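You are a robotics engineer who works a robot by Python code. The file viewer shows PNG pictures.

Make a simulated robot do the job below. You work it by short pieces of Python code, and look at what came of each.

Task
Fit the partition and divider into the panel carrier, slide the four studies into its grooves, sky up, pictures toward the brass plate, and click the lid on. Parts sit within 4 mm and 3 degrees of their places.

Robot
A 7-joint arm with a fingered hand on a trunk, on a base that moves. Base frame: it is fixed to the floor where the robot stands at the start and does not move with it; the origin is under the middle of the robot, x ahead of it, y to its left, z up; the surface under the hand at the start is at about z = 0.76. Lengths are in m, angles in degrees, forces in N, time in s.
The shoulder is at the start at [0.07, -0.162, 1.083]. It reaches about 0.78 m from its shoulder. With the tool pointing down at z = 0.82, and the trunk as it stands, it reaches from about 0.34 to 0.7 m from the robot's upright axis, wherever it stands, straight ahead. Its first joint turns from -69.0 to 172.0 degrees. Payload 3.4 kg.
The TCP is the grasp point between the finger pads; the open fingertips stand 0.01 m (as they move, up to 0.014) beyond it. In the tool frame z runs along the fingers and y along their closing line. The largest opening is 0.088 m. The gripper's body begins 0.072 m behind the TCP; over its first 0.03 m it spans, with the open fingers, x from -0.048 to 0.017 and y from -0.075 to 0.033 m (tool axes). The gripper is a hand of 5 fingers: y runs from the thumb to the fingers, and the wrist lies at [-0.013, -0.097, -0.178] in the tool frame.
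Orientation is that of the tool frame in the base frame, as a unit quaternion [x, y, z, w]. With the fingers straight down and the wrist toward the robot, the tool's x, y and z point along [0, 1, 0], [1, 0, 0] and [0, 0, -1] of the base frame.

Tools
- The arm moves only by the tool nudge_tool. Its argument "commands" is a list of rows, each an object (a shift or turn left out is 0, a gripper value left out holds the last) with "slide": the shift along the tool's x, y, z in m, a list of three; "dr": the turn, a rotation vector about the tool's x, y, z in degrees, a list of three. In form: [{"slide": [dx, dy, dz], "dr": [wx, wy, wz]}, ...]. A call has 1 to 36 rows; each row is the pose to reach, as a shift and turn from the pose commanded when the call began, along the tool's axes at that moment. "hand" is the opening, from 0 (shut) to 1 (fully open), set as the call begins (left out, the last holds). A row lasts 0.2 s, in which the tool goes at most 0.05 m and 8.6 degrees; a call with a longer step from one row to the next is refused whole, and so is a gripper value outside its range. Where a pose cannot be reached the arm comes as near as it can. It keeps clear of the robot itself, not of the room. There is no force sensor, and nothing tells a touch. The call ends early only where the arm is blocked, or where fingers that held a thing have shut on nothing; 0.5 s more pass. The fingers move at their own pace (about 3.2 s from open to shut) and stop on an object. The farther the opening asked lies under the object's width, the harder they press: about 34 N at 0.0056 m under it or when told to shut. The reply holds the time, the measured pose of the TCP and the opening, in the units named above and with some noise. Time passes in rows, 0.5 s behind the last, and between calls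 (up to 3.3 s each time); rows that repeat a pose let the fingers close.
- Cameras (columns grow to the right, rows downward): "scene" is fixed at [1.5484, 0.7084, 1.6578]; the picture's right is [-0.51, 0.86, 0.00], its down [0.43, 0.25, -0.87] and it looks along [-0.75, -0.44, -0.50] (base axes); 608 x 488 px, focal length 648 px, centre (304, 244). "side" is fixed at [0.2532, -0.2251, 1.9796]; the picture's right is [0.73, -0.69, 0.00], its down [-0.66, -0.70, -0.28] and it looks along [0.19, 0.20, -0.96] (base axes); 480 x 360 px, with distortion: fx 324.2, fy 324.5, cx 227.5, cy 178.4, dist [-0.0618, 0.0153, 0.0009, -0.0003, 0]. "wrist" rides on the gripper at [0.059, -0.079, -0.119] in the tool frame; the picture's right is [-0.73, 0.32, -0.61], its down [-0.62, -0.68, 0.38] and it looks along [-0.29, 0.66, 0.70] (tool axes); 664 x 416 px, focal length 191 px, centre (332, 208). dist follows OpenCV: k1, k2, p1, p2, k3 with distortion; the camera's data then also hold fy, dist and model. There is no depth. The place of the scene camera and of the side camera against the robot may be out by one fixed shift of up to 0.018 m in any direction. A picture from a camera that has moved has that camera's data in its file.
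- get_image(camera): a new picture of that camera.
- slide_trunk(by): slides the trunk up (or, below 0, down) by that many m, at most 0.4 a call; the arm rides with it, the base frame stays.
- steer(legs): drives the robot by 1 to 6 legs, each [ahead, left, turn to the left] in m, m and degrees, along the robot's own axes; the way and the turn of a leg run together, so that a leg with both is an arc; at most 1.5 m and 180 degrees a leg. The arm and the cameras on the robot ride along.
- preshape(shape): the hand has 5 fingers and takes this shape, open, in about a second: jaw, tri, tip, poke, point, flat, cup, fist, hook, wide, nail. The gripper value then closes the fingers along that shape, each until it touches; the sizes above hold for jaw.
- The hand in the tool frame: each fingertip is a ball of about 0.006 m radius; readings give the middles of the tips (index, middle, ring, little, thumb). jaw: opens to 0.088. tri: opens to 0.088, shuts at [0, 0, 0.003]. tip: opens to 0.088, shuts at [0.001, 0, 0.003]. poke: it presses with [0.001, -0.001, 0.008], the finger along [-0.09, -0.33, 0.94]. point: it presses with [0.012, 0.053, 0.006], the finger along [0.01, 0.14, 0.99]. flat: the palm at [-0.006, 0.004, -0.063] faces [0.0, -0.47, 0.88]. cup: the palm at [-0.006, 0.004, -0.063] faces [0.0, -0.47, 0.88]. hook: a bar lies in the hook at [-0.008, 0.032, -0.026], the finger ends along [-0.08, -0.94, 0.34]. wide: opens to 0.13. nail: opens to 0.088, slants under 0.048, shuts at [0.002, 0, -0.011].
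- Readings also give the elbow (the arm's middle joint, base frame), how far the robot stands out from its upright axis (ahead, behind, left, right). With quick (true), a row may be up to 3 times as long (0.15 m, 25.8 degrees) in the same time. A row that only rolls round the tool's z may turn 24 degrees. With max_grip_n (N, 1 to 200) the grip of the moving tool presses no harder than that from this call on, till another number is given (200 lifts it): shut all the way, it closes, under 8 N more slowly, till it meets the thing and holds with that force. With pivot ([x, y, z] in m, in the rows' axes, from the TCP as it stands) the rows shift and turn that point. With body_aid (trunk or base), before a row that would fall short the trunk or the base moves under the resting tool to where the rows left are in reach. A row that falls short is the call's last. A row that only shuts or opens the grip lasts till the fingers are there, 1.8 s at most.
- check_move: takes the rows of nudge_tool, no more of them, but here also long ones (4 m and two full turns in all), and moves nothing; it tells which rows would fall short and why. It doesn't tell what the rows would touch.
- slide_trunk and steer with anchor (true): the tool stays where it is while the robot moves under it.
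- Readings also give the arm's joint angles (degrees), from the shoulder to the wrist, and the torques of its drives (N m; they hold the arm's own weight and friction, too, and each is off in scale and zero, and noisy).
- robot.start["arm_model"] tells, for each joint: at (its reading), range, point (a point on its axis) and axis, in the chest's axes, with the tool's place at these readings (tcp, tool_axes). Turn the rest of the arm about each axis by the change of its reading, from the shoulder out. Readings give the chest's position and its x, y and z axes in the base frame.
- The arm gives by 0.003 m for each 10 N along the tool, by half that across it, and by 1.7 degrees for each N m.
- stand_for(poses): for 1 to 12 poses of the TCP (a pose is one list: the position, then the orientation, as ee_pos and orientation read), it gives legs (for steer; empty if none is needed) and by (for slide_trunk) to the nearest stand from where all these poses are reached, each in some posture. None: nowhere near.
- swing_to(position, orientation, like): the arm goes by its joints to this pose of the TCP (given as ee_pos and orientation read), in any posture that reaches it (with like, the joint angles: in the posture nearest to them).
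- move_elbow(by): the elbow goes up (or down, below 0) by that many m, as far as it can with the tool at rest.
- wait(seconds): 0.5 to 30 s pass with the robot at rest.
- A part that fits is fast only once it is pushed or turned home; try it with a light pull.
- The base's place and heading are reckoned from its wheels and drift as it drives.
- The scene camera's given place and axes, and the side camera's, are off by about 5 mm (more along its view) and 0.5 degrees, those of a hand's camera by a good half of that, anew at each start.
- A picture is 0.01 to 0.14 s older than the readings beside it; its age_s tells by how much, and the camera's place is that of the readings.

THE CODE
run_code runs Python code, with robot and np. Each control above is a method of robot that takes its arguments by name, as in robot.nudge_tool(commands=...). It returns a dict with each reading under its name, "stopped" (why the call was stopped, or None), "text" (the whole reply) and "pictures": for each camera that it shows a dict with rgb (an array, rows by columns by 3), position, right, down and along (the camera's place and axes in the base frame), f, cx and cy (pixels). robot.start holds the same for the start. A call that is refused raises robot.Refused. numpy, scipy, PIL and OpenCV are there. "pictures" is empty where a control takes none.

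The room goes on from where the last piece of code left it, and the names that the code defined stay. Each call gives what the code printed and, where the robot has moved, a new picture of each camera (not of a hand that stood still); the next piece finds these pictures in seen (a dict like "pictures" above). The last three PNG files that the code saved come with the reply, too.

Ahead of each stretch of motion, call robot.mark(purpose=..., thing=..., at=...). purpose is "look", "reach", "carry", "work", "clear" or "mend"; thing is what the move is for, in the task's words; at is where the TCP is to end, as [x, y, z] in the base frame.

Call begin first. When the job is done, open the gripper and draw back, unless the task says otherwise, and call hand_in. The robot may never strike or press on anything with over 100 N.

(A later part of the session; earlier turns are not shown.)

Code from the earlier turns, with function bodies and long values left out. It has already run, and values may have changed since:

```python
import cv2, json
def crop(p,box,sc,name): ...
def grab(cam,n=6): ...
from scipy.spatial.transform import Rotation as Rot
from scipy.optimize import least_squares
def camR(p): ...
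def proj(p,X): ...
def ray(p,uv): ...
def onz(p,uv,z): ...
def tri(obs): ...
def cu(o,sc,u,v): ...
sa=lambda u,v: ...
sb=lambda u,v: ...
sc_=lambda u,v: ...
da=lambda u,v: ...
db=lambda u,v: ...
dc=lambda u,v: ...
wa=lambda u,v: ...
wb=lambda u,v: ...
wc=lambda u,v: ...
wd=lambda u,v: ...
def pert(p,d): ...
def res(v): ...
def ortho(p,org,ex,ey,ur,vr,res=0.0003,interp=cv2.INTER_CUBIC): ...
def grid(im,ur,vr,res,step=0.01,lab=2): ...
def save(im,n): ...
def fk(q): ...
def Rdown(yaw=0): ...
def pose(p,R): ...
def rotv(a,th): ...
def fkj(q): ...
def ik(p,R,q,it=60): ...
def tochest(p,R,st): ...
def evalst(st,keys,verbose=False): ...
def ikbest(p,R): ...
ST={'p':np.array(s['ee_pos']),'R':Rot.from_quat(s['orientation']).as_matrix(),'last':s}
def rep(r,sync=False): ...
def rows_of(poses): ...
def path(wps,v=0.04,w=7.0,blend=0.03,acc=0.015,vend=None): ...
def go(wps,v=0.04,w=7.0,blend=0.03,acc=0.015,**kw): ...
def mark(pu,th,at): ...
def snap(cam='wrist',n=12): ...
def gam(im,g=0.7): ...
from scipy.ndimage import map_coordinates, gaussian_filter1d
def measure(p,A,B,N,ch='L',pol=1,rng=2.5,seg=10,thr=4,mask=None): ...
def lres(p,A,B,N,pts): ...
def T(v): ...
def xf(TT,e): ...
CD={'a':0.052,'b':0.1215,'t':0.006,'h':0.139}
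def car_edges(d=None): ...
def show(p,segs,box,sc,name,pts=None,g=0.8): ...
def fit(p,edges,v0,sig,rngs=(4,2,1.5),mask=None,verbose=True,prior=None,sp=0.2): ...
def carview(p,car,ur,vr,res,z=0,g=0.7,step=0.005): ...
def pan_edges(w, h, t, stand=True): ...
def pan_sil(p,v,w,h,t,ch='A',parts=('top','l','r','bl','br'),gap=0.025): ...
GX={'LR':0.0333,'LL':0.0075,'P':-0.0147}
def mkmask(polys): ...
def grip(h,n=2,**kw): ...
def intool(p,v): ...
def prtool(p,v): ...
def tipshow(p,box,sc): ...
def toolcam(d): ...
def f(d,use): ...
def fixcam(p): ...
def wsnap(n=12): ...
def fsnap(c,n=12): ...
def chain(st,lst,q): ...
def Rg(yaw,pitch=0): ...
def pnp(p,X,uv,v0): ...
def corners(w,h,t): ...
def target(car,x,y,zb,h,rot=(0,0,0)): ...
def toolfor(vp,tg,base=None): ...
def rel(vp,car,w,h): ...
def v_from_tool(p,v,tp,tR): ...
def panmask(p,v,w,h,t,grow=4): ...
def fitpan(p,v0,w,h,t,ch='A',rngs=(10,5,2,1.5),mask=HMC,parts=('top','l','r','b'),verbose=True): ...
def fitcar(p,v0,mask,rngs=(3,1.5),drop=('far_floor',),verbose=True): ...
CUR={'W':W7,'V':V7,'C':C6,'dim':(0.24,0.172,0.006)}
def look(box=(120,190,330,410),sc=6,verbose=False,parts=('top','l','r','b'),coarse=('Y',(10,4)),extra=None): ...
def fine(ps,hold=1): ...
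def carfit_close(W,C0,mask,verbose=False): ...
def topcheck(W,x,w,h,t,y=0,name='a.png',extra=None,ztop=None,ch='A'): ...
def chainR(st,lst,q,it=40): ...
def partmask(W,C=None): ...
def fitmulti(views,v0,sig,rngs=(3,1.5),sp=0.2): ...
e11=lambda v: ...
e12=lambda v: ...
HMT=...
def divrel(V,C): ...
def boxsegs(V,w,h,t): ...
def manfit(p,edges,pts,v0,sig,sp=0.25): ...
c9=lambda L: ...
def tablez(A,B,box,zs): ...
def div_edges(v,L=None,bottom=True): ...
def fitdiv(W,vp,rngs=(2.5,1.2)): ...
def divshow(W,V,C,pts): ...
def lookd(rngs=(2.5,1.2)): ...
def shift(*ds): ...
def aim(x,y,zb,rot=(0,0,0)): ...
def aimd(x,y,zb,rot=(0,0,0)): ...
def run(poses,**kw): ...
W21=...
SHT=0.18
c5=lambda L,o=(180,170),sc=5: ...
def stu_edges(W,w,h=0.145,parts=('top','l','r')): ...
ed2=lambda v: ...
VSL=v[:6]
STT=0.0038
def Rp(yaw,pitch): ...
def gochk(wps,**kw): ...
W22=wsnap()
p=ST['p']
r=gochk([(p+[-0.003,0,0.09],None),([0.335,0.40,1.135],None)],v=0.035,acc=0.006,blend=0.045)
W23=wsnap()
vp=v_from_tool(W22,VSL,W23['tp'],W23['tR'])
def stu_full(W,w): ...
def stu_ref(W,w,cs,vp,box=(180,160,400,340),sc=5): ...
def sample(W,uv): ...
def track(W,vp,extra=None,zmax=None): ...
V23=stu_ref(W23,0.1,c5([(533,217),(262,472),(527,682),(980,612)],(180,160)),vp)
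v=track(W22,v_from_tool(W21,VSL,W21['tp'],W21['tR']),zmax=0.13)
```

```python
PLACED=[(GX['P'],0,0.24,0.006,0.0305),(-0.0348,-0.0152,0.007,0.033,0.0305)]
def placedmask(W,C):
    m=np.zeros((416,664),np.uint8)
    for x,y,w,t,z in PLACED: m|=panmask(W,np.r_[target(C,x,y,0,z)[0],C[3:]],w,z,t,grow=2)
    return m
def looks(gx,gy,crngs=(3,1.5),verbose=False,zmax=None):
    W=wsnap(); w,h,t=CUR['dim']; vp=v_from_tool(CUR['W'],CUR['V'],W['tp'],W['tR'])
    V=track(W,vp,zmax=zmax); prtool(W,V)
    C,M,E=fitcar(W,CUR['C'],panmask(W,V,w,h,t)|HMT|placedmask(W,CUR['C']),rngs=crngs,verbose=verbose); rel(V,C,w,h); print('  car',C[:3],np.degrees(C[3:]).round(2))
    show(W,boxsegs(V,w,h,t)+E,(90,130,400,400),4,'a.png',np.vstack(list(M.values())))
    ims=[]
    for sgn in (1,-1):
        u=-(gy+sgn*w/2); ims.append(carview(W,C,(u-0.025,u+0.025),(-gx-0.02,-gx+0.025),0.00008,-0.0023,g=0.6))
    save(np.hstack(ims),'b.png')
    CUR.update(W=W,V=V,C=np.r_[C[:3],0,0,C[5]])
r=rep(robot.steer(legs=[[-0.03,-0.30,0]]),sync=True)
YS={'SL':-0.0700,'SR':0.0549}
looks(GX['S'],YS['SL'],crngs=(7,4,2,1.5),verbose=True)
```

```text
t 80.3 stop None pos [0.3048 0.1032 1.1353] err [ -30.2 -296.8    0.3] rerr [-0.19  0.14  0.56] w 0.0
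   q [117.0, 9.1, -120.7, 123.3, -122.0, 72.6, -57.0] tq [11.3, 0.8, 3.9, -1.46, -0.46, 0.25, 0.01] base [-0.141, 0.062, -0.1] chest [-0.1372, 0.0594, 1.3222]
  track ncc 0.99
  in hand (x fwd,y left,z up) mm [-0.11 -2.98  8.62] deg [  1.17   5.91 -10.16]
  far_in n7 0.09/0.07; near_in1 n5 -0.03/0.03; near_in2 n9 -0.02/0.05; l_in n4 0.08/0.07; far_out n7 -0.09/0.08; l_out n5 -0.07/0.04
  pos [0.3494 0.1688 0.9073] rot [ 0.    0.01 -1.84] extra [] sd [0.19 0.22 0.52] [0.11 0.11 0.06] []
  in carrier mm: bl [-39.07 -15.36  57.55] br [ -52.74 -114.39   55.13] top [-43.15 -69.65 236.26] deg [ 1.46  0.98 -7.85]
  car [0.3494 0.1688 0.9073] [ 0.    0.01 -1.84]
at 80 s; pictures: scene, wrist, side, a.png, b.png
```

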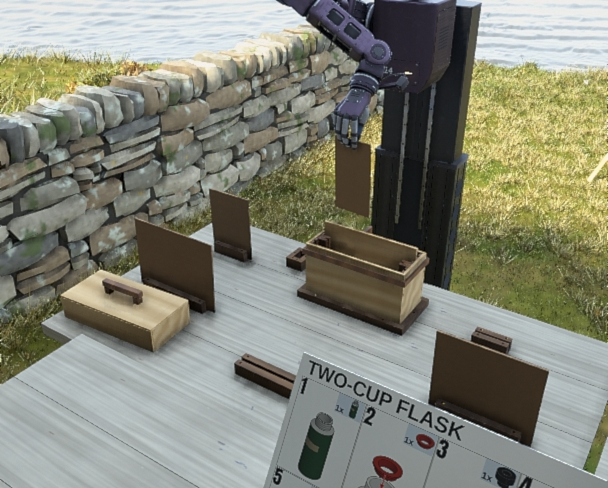

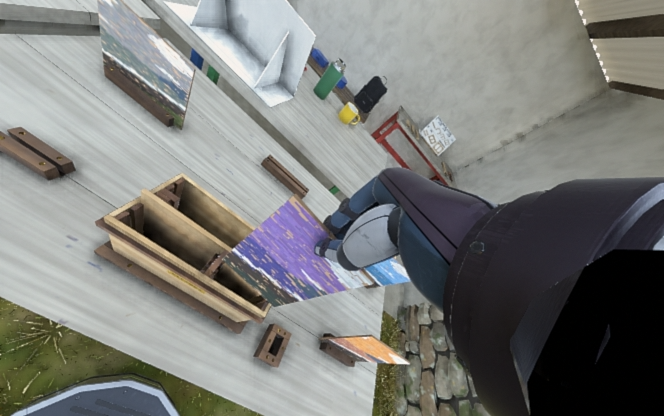

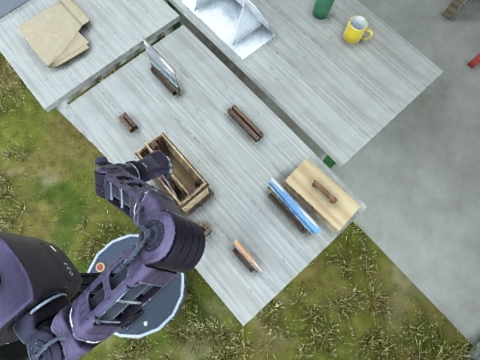

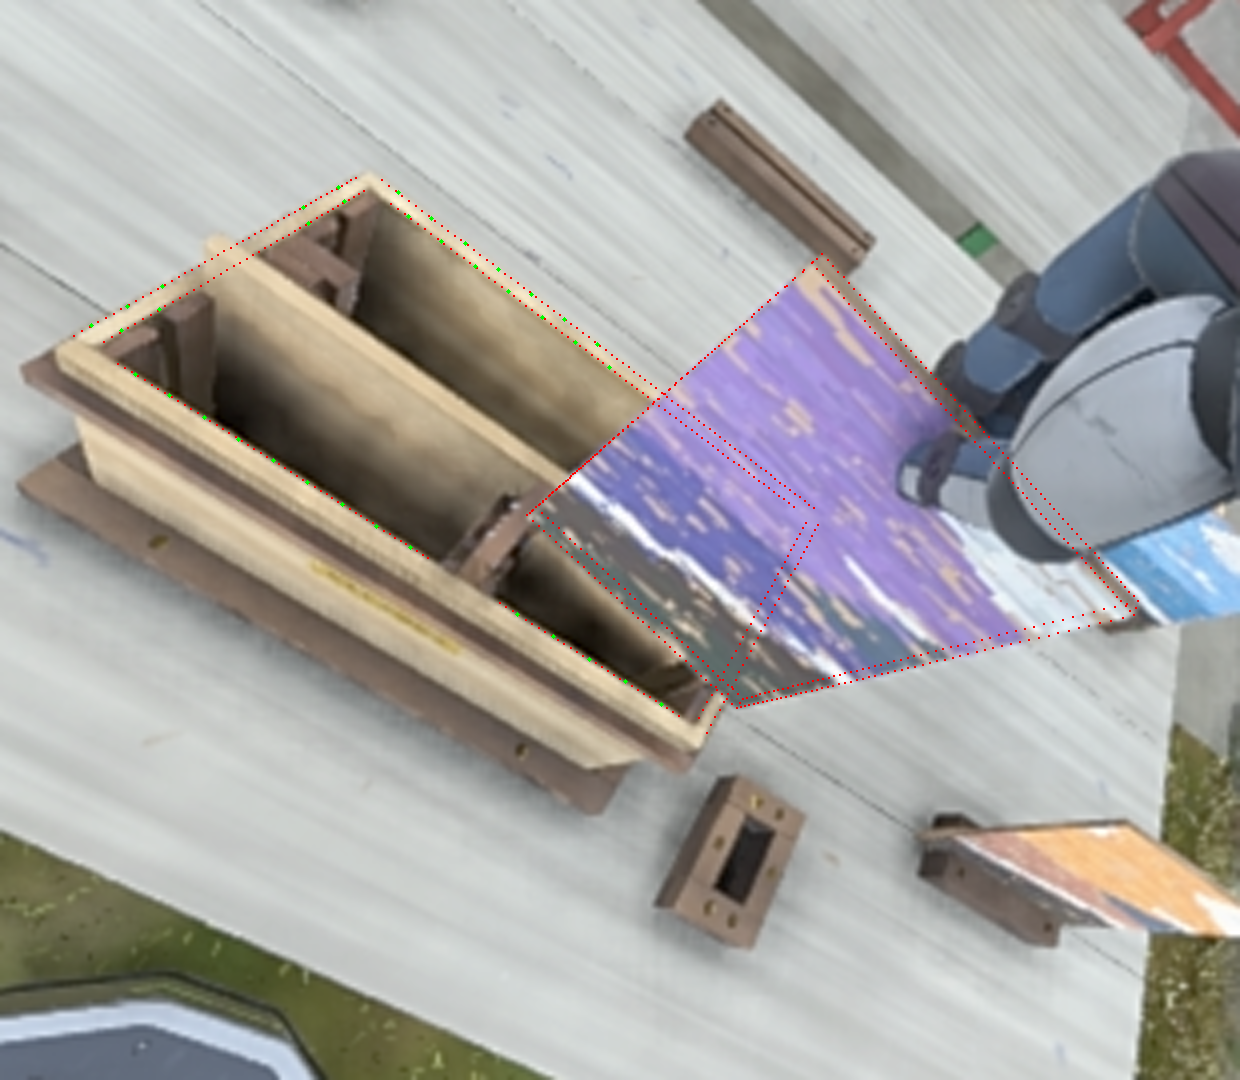

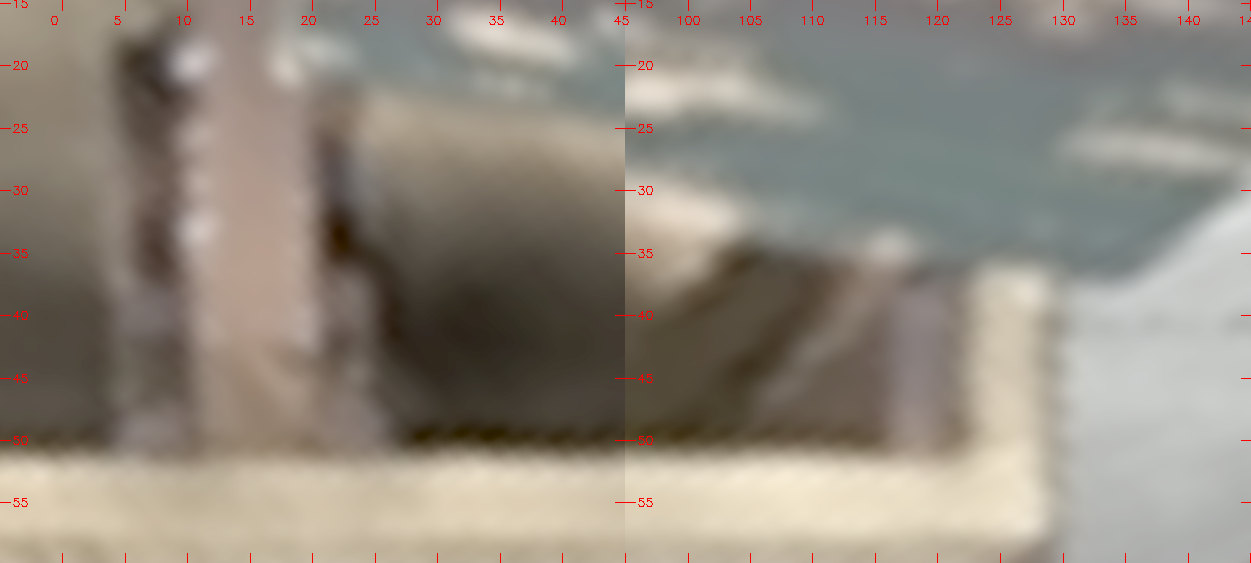

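```python
def car_edges2():
    e=car_edges(); a,b,t=CD['a'],CD['b'],CD['t']; e.pop('far_floor')
    for s_,n in((1,'l'),(-1,'r')):
        e.pop(n+'_in');e.pop(n+'_out')
        for i,(x0,x1) in enumerate([(-.049,-.043),(-.043,-.037),(-.037,-.029),(-.029,-.02),(-.02,0),(0,.015),(.015,.03),(.03,.049)]):
            e['%s_in%d'%(n,i)]=((x0,s_*b,0),(x1,s_*b,0),(0,s_,0),'L',1); e['%s_out%d'%(n,i)]=((x0,s_*(b+t),0),(x1,s_*(b+t),0),(0,s_,0),'Y',-1)
        e[n+'_outn']=((-.056,s_*(b+t),0),(-.049,s_*(b+t),0),(0,s_,0),'Y',-1)
    return e
def fitcar(p,v0,mask,rngs=(3,1.5),drop=(),verbose=True):
    E0={k:e for k,e in car_edges2().items() if not k.startswith(drop)}; ed=lambda v:E0
    v,M=fit(p,ed,v0,[.005,.005,.0005,.002,.002,.02],mask=mask,rngs=rngs,prior=np.r_[v0[:2],0.9088,0,0,v0[5]],verbose=verbose,sp=0.25)
    return v,M,[xf(T(v),e) for e in ed(v).values()]
mark('carry','violet study',aim(GX['S'],YS['SL'],-0.135)[0])
pl=path([aim(GX['S']-0.001,YS['SL']-0.004,0.04,(0,0,-1)),aim(GX['S'],YS['SL']-0.002,0.008)],v=0.012,w=3,acc=0.005,blend=0.008)
r=run(pl+[pl[-1]]); looks(GX['S'],YS['SL'],verbose=True)
```

```text
t 82.2 stop None pos [0.312  0.1009 1.0881] err [-0.8116  0.4395  1.1223] rerr [ 0.07 -0.52 -0.19] w 0.0
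   q [110.3, 9.5, -126.3, 122.2, -134.9, 69.0, -59.1] tq [11.29, 1.05, 3.82, -0.89, -0.52, 0.27, 0.04] base [-0.141, 0.062, -0.1] chest [-0.1374, 0.0601, 1.3237]
  track ncc 0.992
  in hand (x fwd,y left,z up) mm [-0.51 -2.5   8.69] deg [ -1.03   4.19 -13.46]
  far_in n7 0.12/0.18; near_in1 n6 0.02/0.04; near_in2 n10 0.00/0.05; far_out n8 -0.08/0.09; l_in0 n1 0.34/0.00; l_out0 n1 -0.16/0.00; l_in1 n1 0.28/0.00; l_out1 n1 -0.19/0.00; l_in2 n1 0.21/0.00; l_out2 n1 -0.33/0.00; l_in3 n1 0.25/0.00; l_out3 n1 -0.38/0.00; l_in6 n1 0.30/0.00; l_out6 n1 -0.14/0.00; l_in7 n1 0.24/0.00; l_out7 n1 -0.13/0.00; l_outn n1 -0.39/0.00; r_in0 n1 -0.17/0.00; r_out0 n1 0.06/0.00; r_in1 n1 0.05/0.00; r_outn n1 -0.03/0.00
  pos [0.3485 0.1677 0.9089] rot [-0.   -0.07 -1.9 ] extra [] sd [0.1  0.14 0.21] [0.11 0.09 0.06] []
  in carrier mm: bl [-24.91 -26.55   6.08] br [ -30.93 -126.33    9.04] top [-34.9  -70.68 187.33] deg [-1.77 -2.28 -3.42]
  car [0.3485 0.1677 0.9089] [-0.   -0.07 -1.9 ]
at 82 s; pictures: scene, wrist, side, a.png, b.png
```

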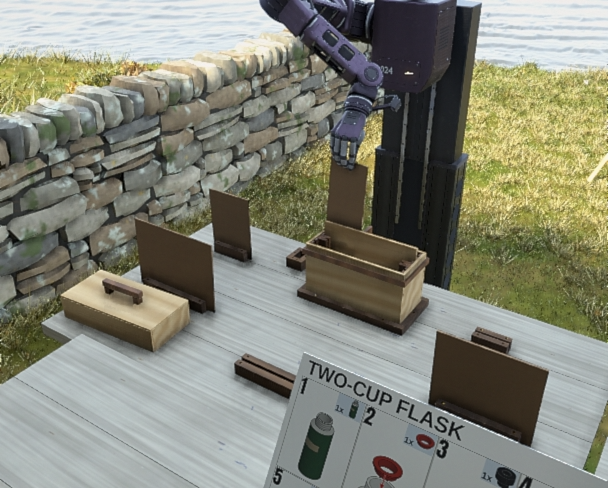

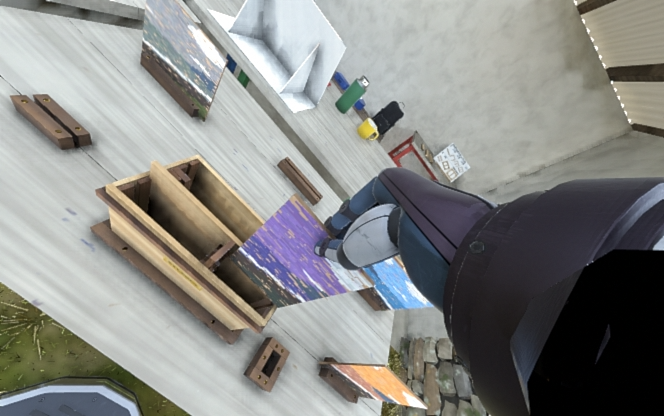

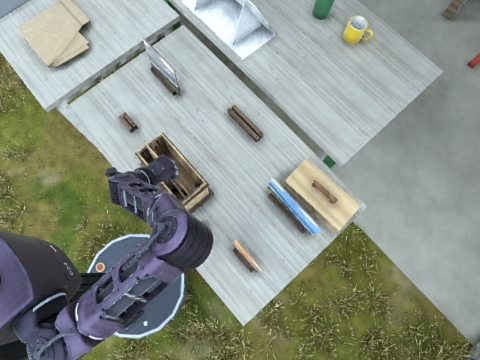

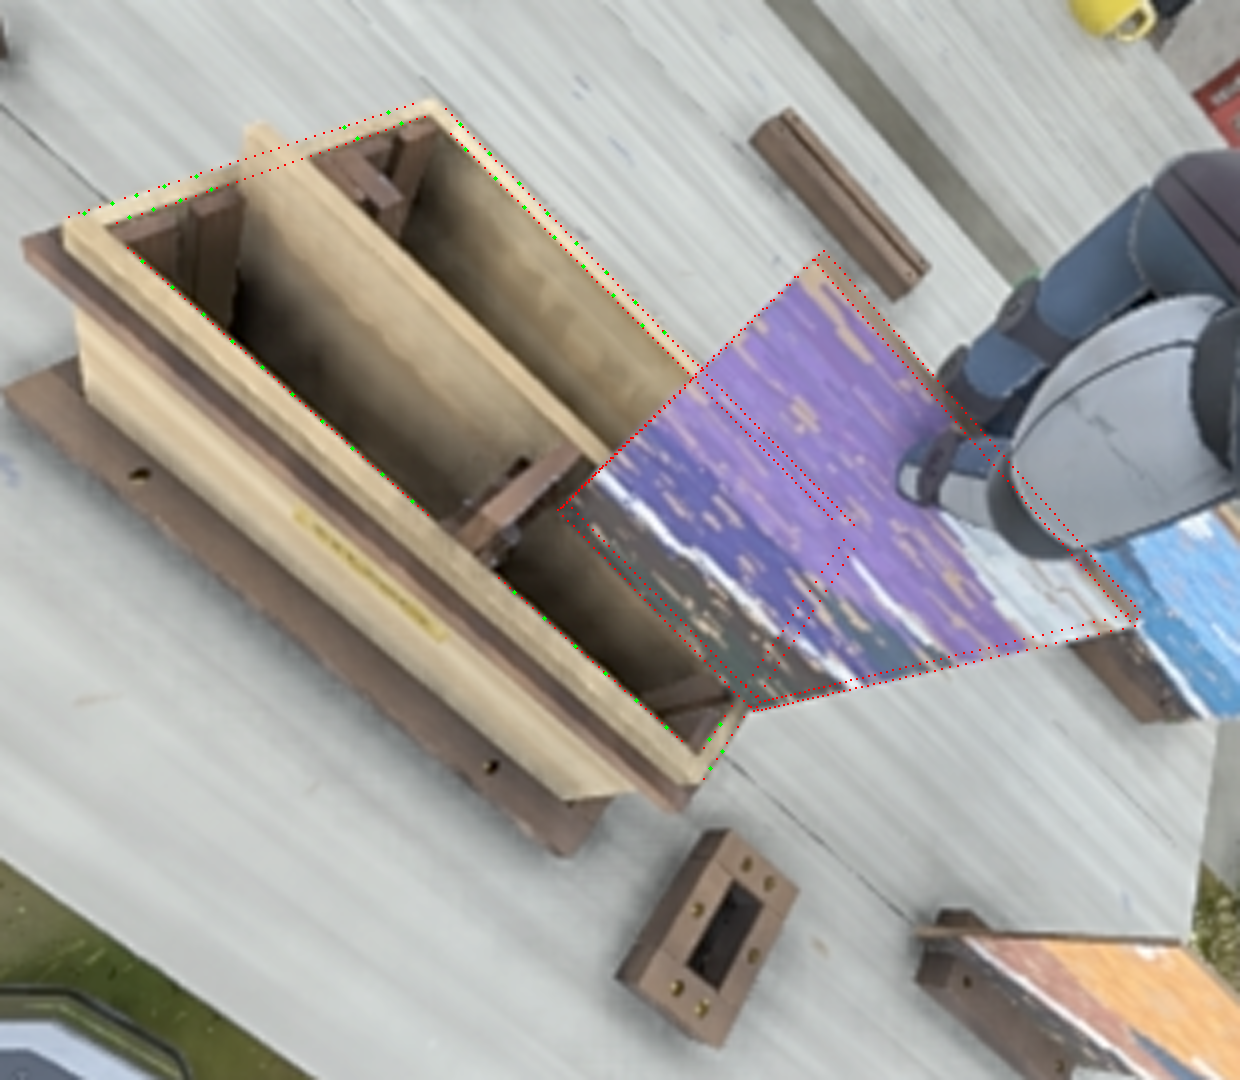

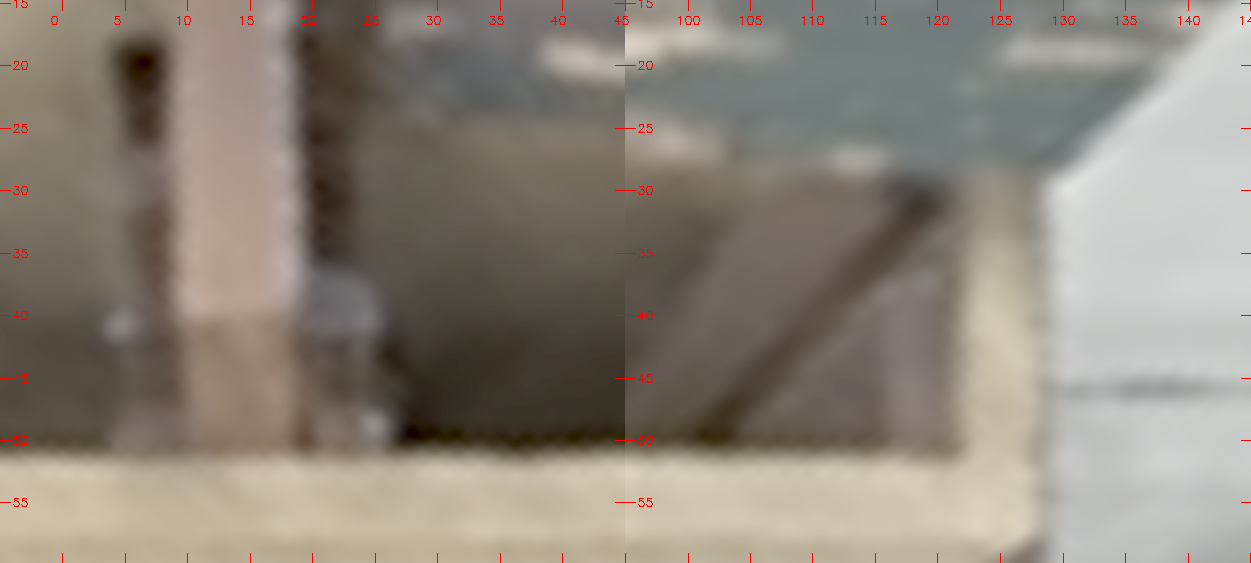

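```python
GX['S']=-0.0345
r=fine(aim(GX['S'],YS['SL'],0.004,(-0.3,-0.8,0)),hold=2); print(r['fingertips']); looks(GX['S'],YS['SL'])
```

```text
t 83.9 stop None pos [0.31   0.1038 1.0852] err [-0.5958  1.334   1.5119] rerr [ 0.17 -0.49 -0.14] w 0.0
   q [107.6, 12.9, -124.2, 122.5, -137.0, 67.1, -63.8] tq [11.97, 0.43, 4.14, -0.67, -0.5, 0.26, 0.04] base [-0.141, 0.062, -0.1] chest [-0.1373, 0.0599, 1.3237]
[[0.0062, 0.0048, 0.0043], [-0.008, 0.0013, 0.0029], [-0.0217, 0.0003, 0.0008], [-0.0361, -0.0013, -0.0107], [0.0015, -0.0081, 0.0022]]
  track ncc 0.991
  in hand (x fwd,y left,z up) mm [-0.89 -2.17  8.61] deg [ -1.32   2.5  -11.04]
  in carrier mm: bl [-31.7  -20.38   3.49] br [ -27.35 -120.28    4.61] top [-37.44 -68.67 183.87] deg [-0.58 -2.51  2.51]
  car [0.3484 0.1682 0.9093] [ 0.02 -0.   -1.94]
at 84 s; pictures: scene, wrist, side, a.png, b.png
```

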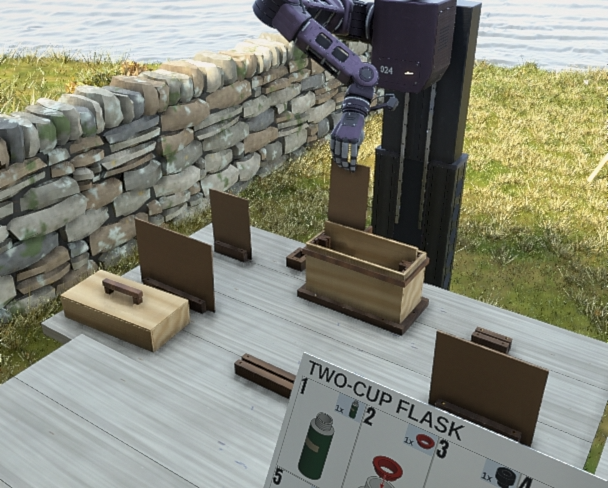

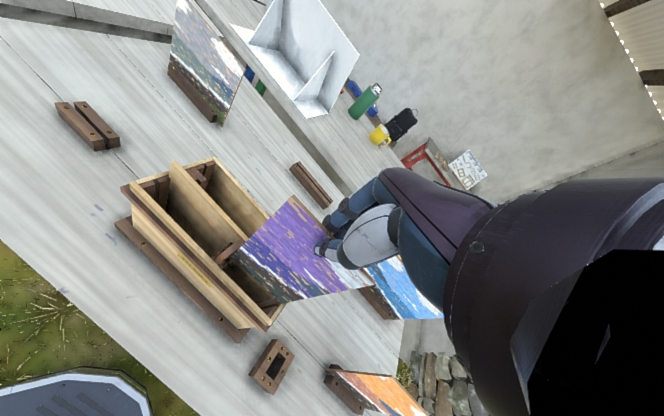

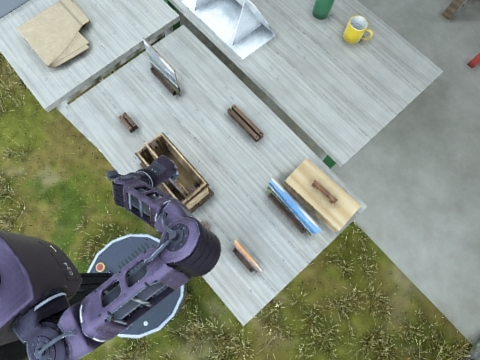

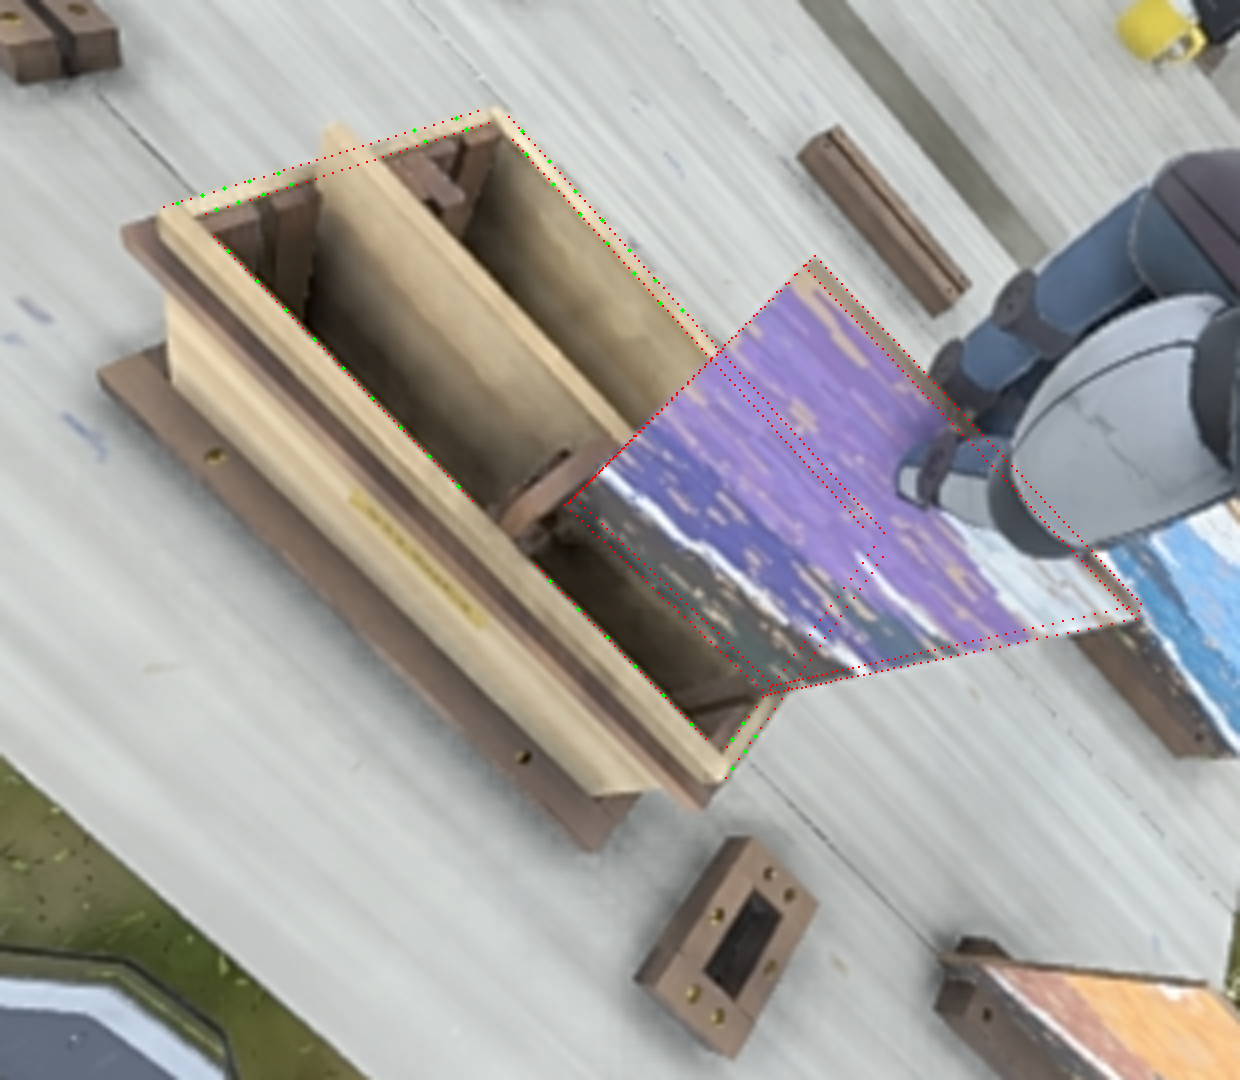

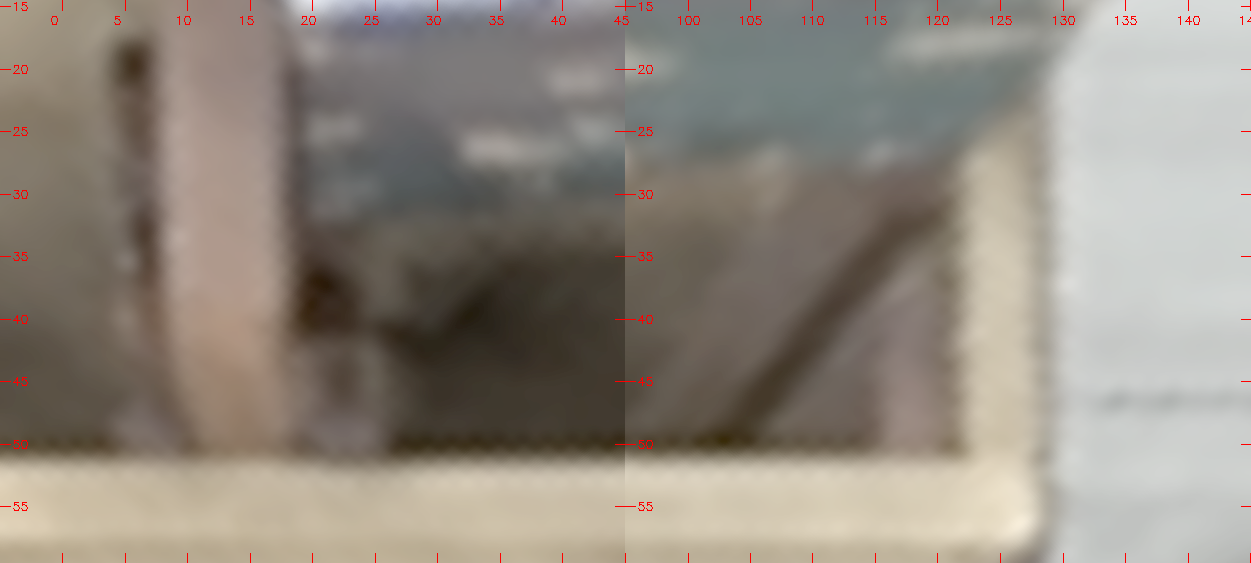

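```python
r=fine(aim(GX['S'],YS['SL']+0.0002,0.002,(-0.5,-2.3,0.2)),hold=2); print(r['fingertips']); looks(GX['S'],YS['SL'])
```

```text
t 85.4 stop None pos [0.3058 0.105  1.0819] err [-0.5774  1.9422  0.2034] rerr [ 0.09 -0.19  0.06] w 0.0
   q [107.1, 12.0, -123.7, 122.7, -135.9, 69.1, -61.8] tq [11.83, 0.54, 4.1, -0.62, -0.46, 0.25, 0.03] base [-0.141, 0.062, -0.1] chest [-0.1374, 0.0599, 1.3237]
[[0.0084, 0.0024, 0.0044], [-0.008, 0.0013, 0.0029], [-0.0234, 0.0002, -0.0003], [-0.0361, -0.0013, -0.0107], [0.0008, -0.0078, 0.0038]]
  track ncc 0.992
  in hand (x fwd,y left,z up) mm [-1.39 -2.2   8.44] deg [-0.65  1.84 -7.99]
  in carrier mm: bl [-37.02 -18.21   1.36] br [ -31.1  -118.03    1.38] top [-42.29 -68.59 181.18] deg [ 0.07 -2.62  3.39]
  car [0.3484 0.1693 0.9087] [-0.01 -0.03 -1.87]
at 85 s; pictures: scene, wrist, side, a.png, b.png
```

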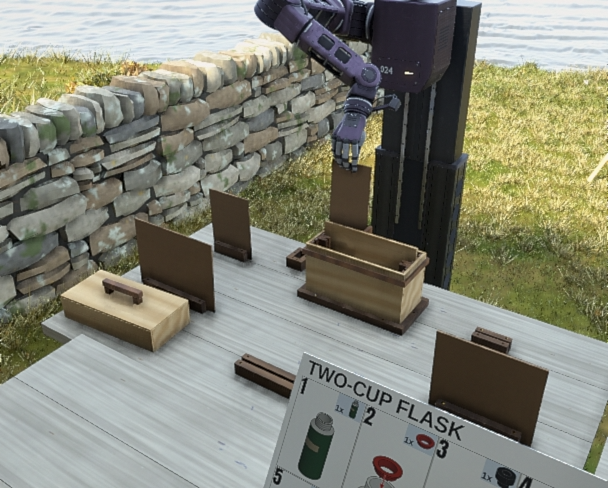

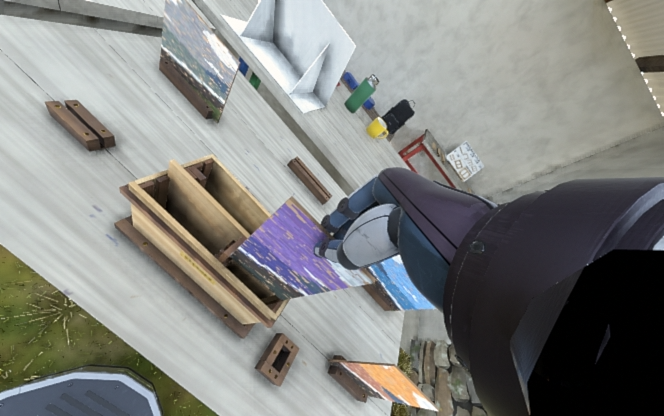

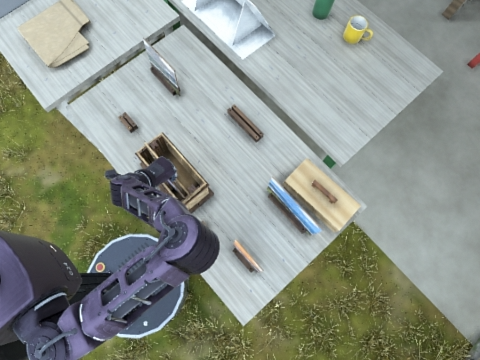

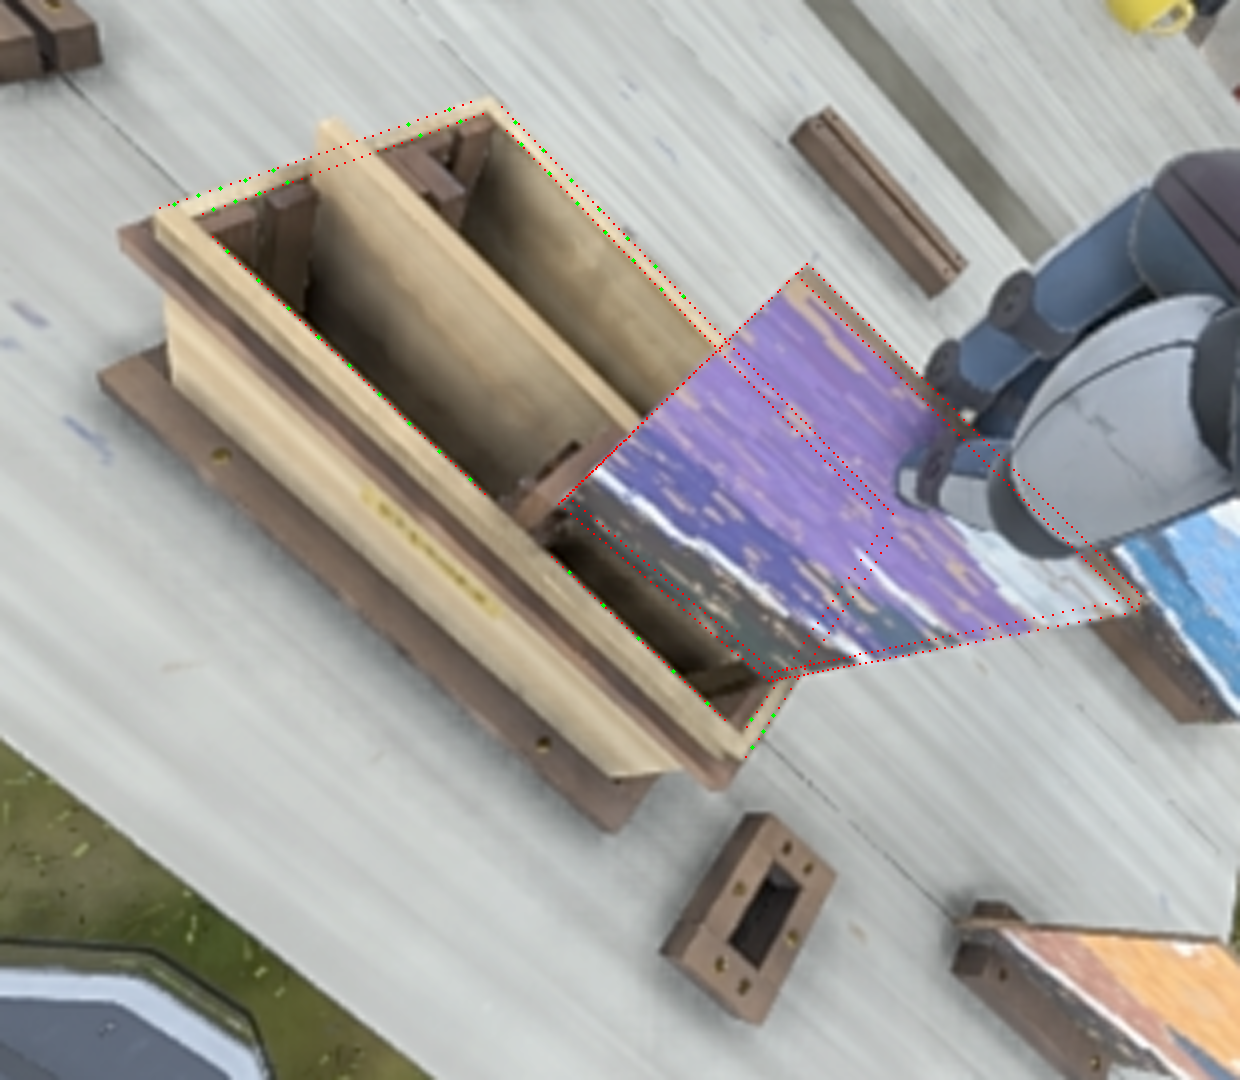

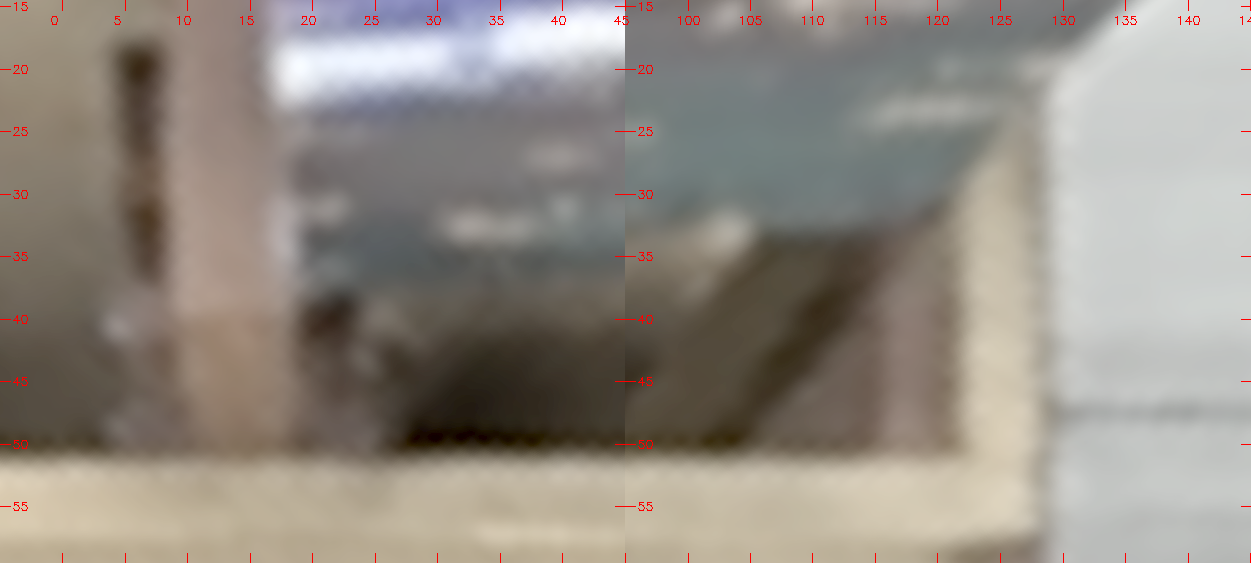

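```python
for i in range(3):
    r=rep(robot.wait(seconds=1.0)); print(r['fingertips']); looks(GX['S'],YS['SL'])
```

```text
t 86.4 stop None pos [0.3059 0.1049 1.082 ] err [-0.4774  1.8422  0.3034] rerr [ 0.09 -0.19  0.06] w 0.0
   q [107.1, 12.0, -123.7, 122.7, -135.9, 69.1, -61.8] tq [11.89, 0.29, 4.19, -0.82, -0.49, 0.21, 0.03] base [-0.141, 0.062, -0.1] chest [-0.1374, 0.0599, 1.3237]
[[0.006, 0.0034, 0.0035], [-0.009, 0.0016, 0.0019], [-0.0234, 0.0002, -0.0003], [-0.0354, -0.0011, -0.0099], [0.0, -0.0085, 0.0017]]
  track ncc 0.991
  in hand (x fwd,y left,z up) mm [-0.91 -3.13  8.56] deg [-0.31  3.66 -8.82]
  in carrier mm: bl [-41.35 -18.7    1.61] br [ -36.85 -118.6     1.2 ] top [-41.54 -69.51 181.38] deg [ 0.26 -0.78  2.58]
  car [0.3484 0.1694 0.9088] [-0.   -0.03 -1.87]
t 87.5 stop None pos [0.3059 0.105  1.082 ] err [-0.4774  1.9422  0.3034] rerr [ 0.09 -0.19  0.06] w 0.0
   q [107.1, 12.0, -123.7, 122.7, -135.9, 69.1, -61.8] tq [11.81, 0.33, 4.05, -0.54, -0.44, 0.22, 0.02] base [-0.141, 0.062, -0.1] chest [-0.1374, 0.06, 1.3237]
[[0.0059, 0.0041, 0.0039], [-0.009, 0.0016, 0.0019], [-0.0226, 0.0008, 0.0001], [-0.0352, -0.0001, -0.0108], [0.0, -0.0085, 0.0017]]
  track ncc 0.992
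  in hand (x fwd,y left,z up) mm [-0.86 -3.05  8.72] deg [-0.19  3.94 -8.25]
  in carrier mm: bl [-42.73 -18.32   1.88] br [ -37.21 -118.16    1.34] top [-41.47 -69.3  181.6 ] deg [ 0.33 -0.49  3.16]
  car [0.3484 0.1693 0.9087] [-0.   -0.03 -1.88]
t 88.5 stop None pos [0.3059 0.105  1.082 ] err [-0.4774  1.9422  0.3034] rerr [ 0.09 -0.19  0.06] w 0.0
   q [107.1, 12.0, -123.7, 122.7, -135.9, 69.1, -61.8] tq [11.79, 0.44, 4.29, -0.66, -0.48, 0.22, 0.05] base [-0.141, 0.062, -0.1] chest [-0.1374, 0.06, 1.3237]
[[0.0059, 0.0041, 0.0039], [-0.009, 0.0016, 0.0019], [-0.0226, 0.0008, 0.0001], [-0.0352, -0.0001, -0.0108], [0.0, -0.0085, 0.0017]]
  track ncc 0.992
  in hand (x fwd,y left,z up) mm [-0.87 -3.05  8.73] deg [-0.19  3.94 -8.25]
  in carrier mm: bl [-42.73 -18.28   1.86] br [ -37.21 -118.13    1.31] top [-41.48 -69.28 181.58] deg [ 0.33 -0.49  3.17]
  car [0.3484 0.1693 0.9088] [ 0.   -0.03 -1.88]
at 88 s; pictures: scene, wrist, side, a.png, b.png
```

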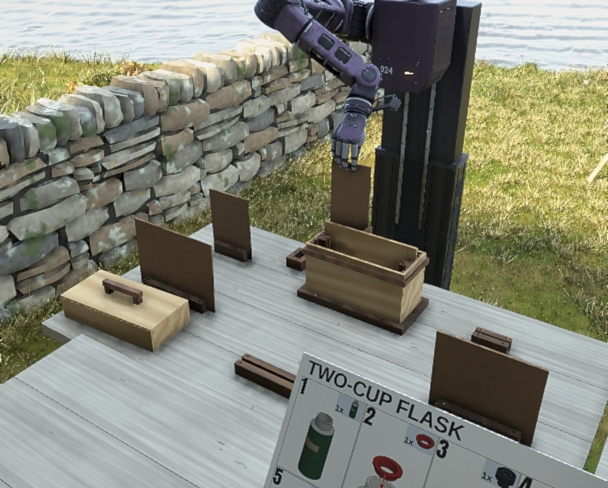

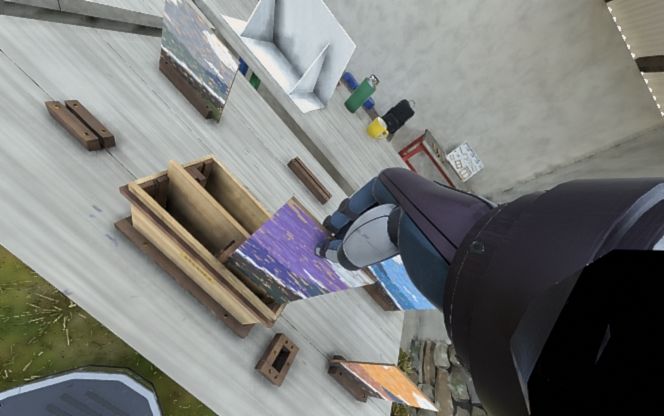

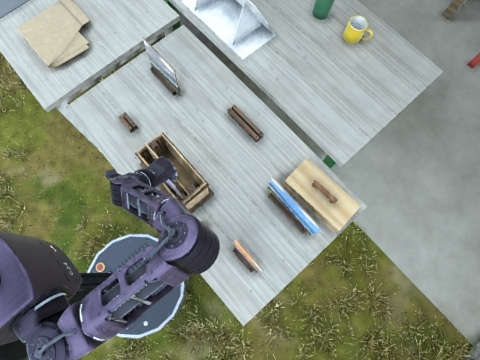

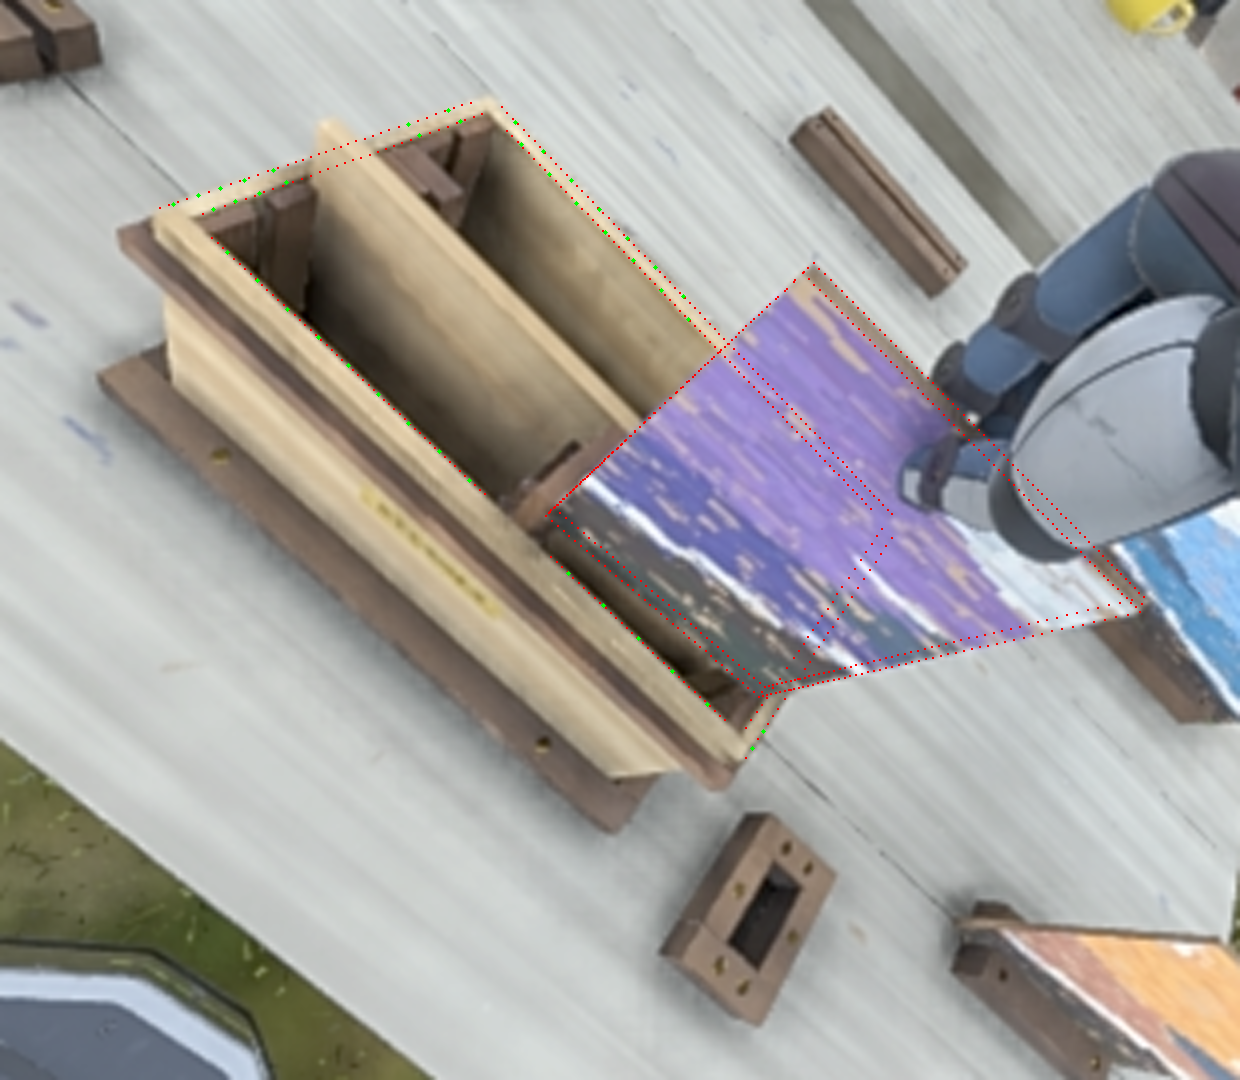

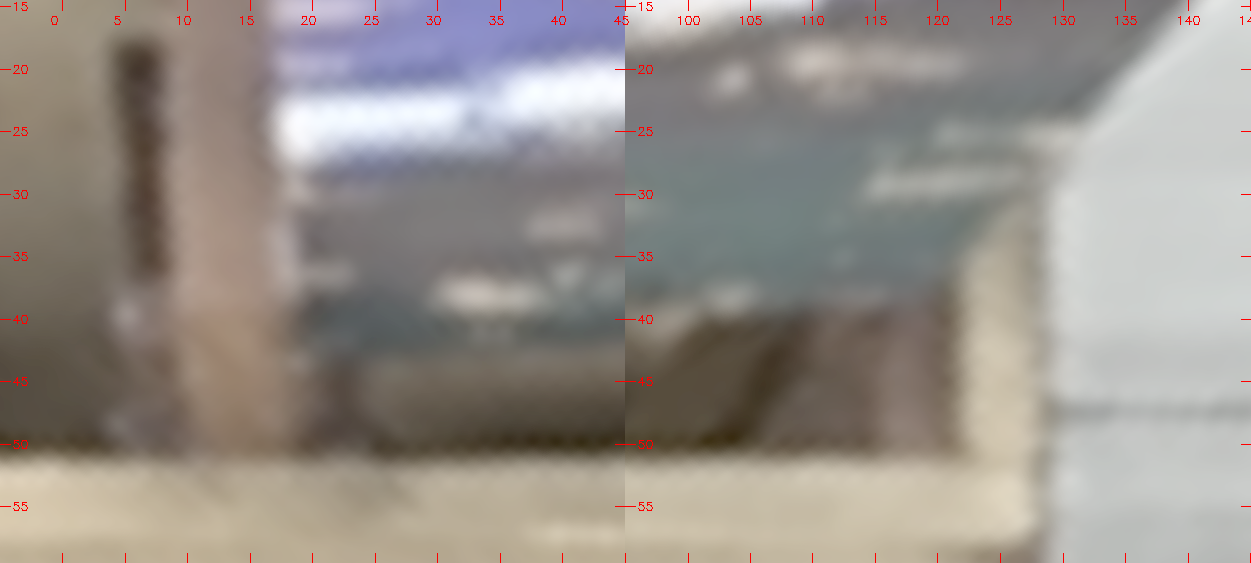

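```python
def gentle(ps,hold=1):
    pl=path([ps],v=0.004,w=1.0,acc=0.0015); return run(pl+[pl[-1]]*hold)
r=gentle(aim(GX['S'],YS['SL']+0.0002,0.001,(0.2,-0.5,0.1))); print(r['fingertips']); looks(GX['S'],YS['SL'])
```

```text
t 90.1 stop None pos [0.3102 0.1021 1.0826] err [-1.738   0.4847  1.4651] rerr [-0.01 -0.06 -0.22] w 0.0
   q [106.8, 11.5, -123.3, 121.2, -134.3, 70.6, -60.6] tq [11.57, -0.03, 4.14, -0.61, -0.52, 0.23, 0.02] base [-0.141, 0.062, -0.1] chest [-0.1374, 0.0601, 1.3237]
[[0.005, 0.0028, 0.0044], [-0.0095, 0.0021, 0.0027], [-0.0226, 0.0008, 0.0001], [-0.0358, -0.001, -0.0115], [0.0, -0.0085, 0.0017]]
  track ncc 0.992
  in hand (x fwd,y left,z up) mm [-1.32 -3.19  8.38] deg [ 0.14  2.39 -6.82]
  in carrier mm: bl [-31.58 -18.89   1.55] br [ -29.16 -118.85    0.6 ] top [-36.42 -70.72 180.96] deg [ 0.57 -1.93  1.38]
  car [0.3474 0.1678 0.9095] [ 0.02  0.02 -1.9 ]
at 90 s; pictures: scene, wrist, side, a.png, b.png
```

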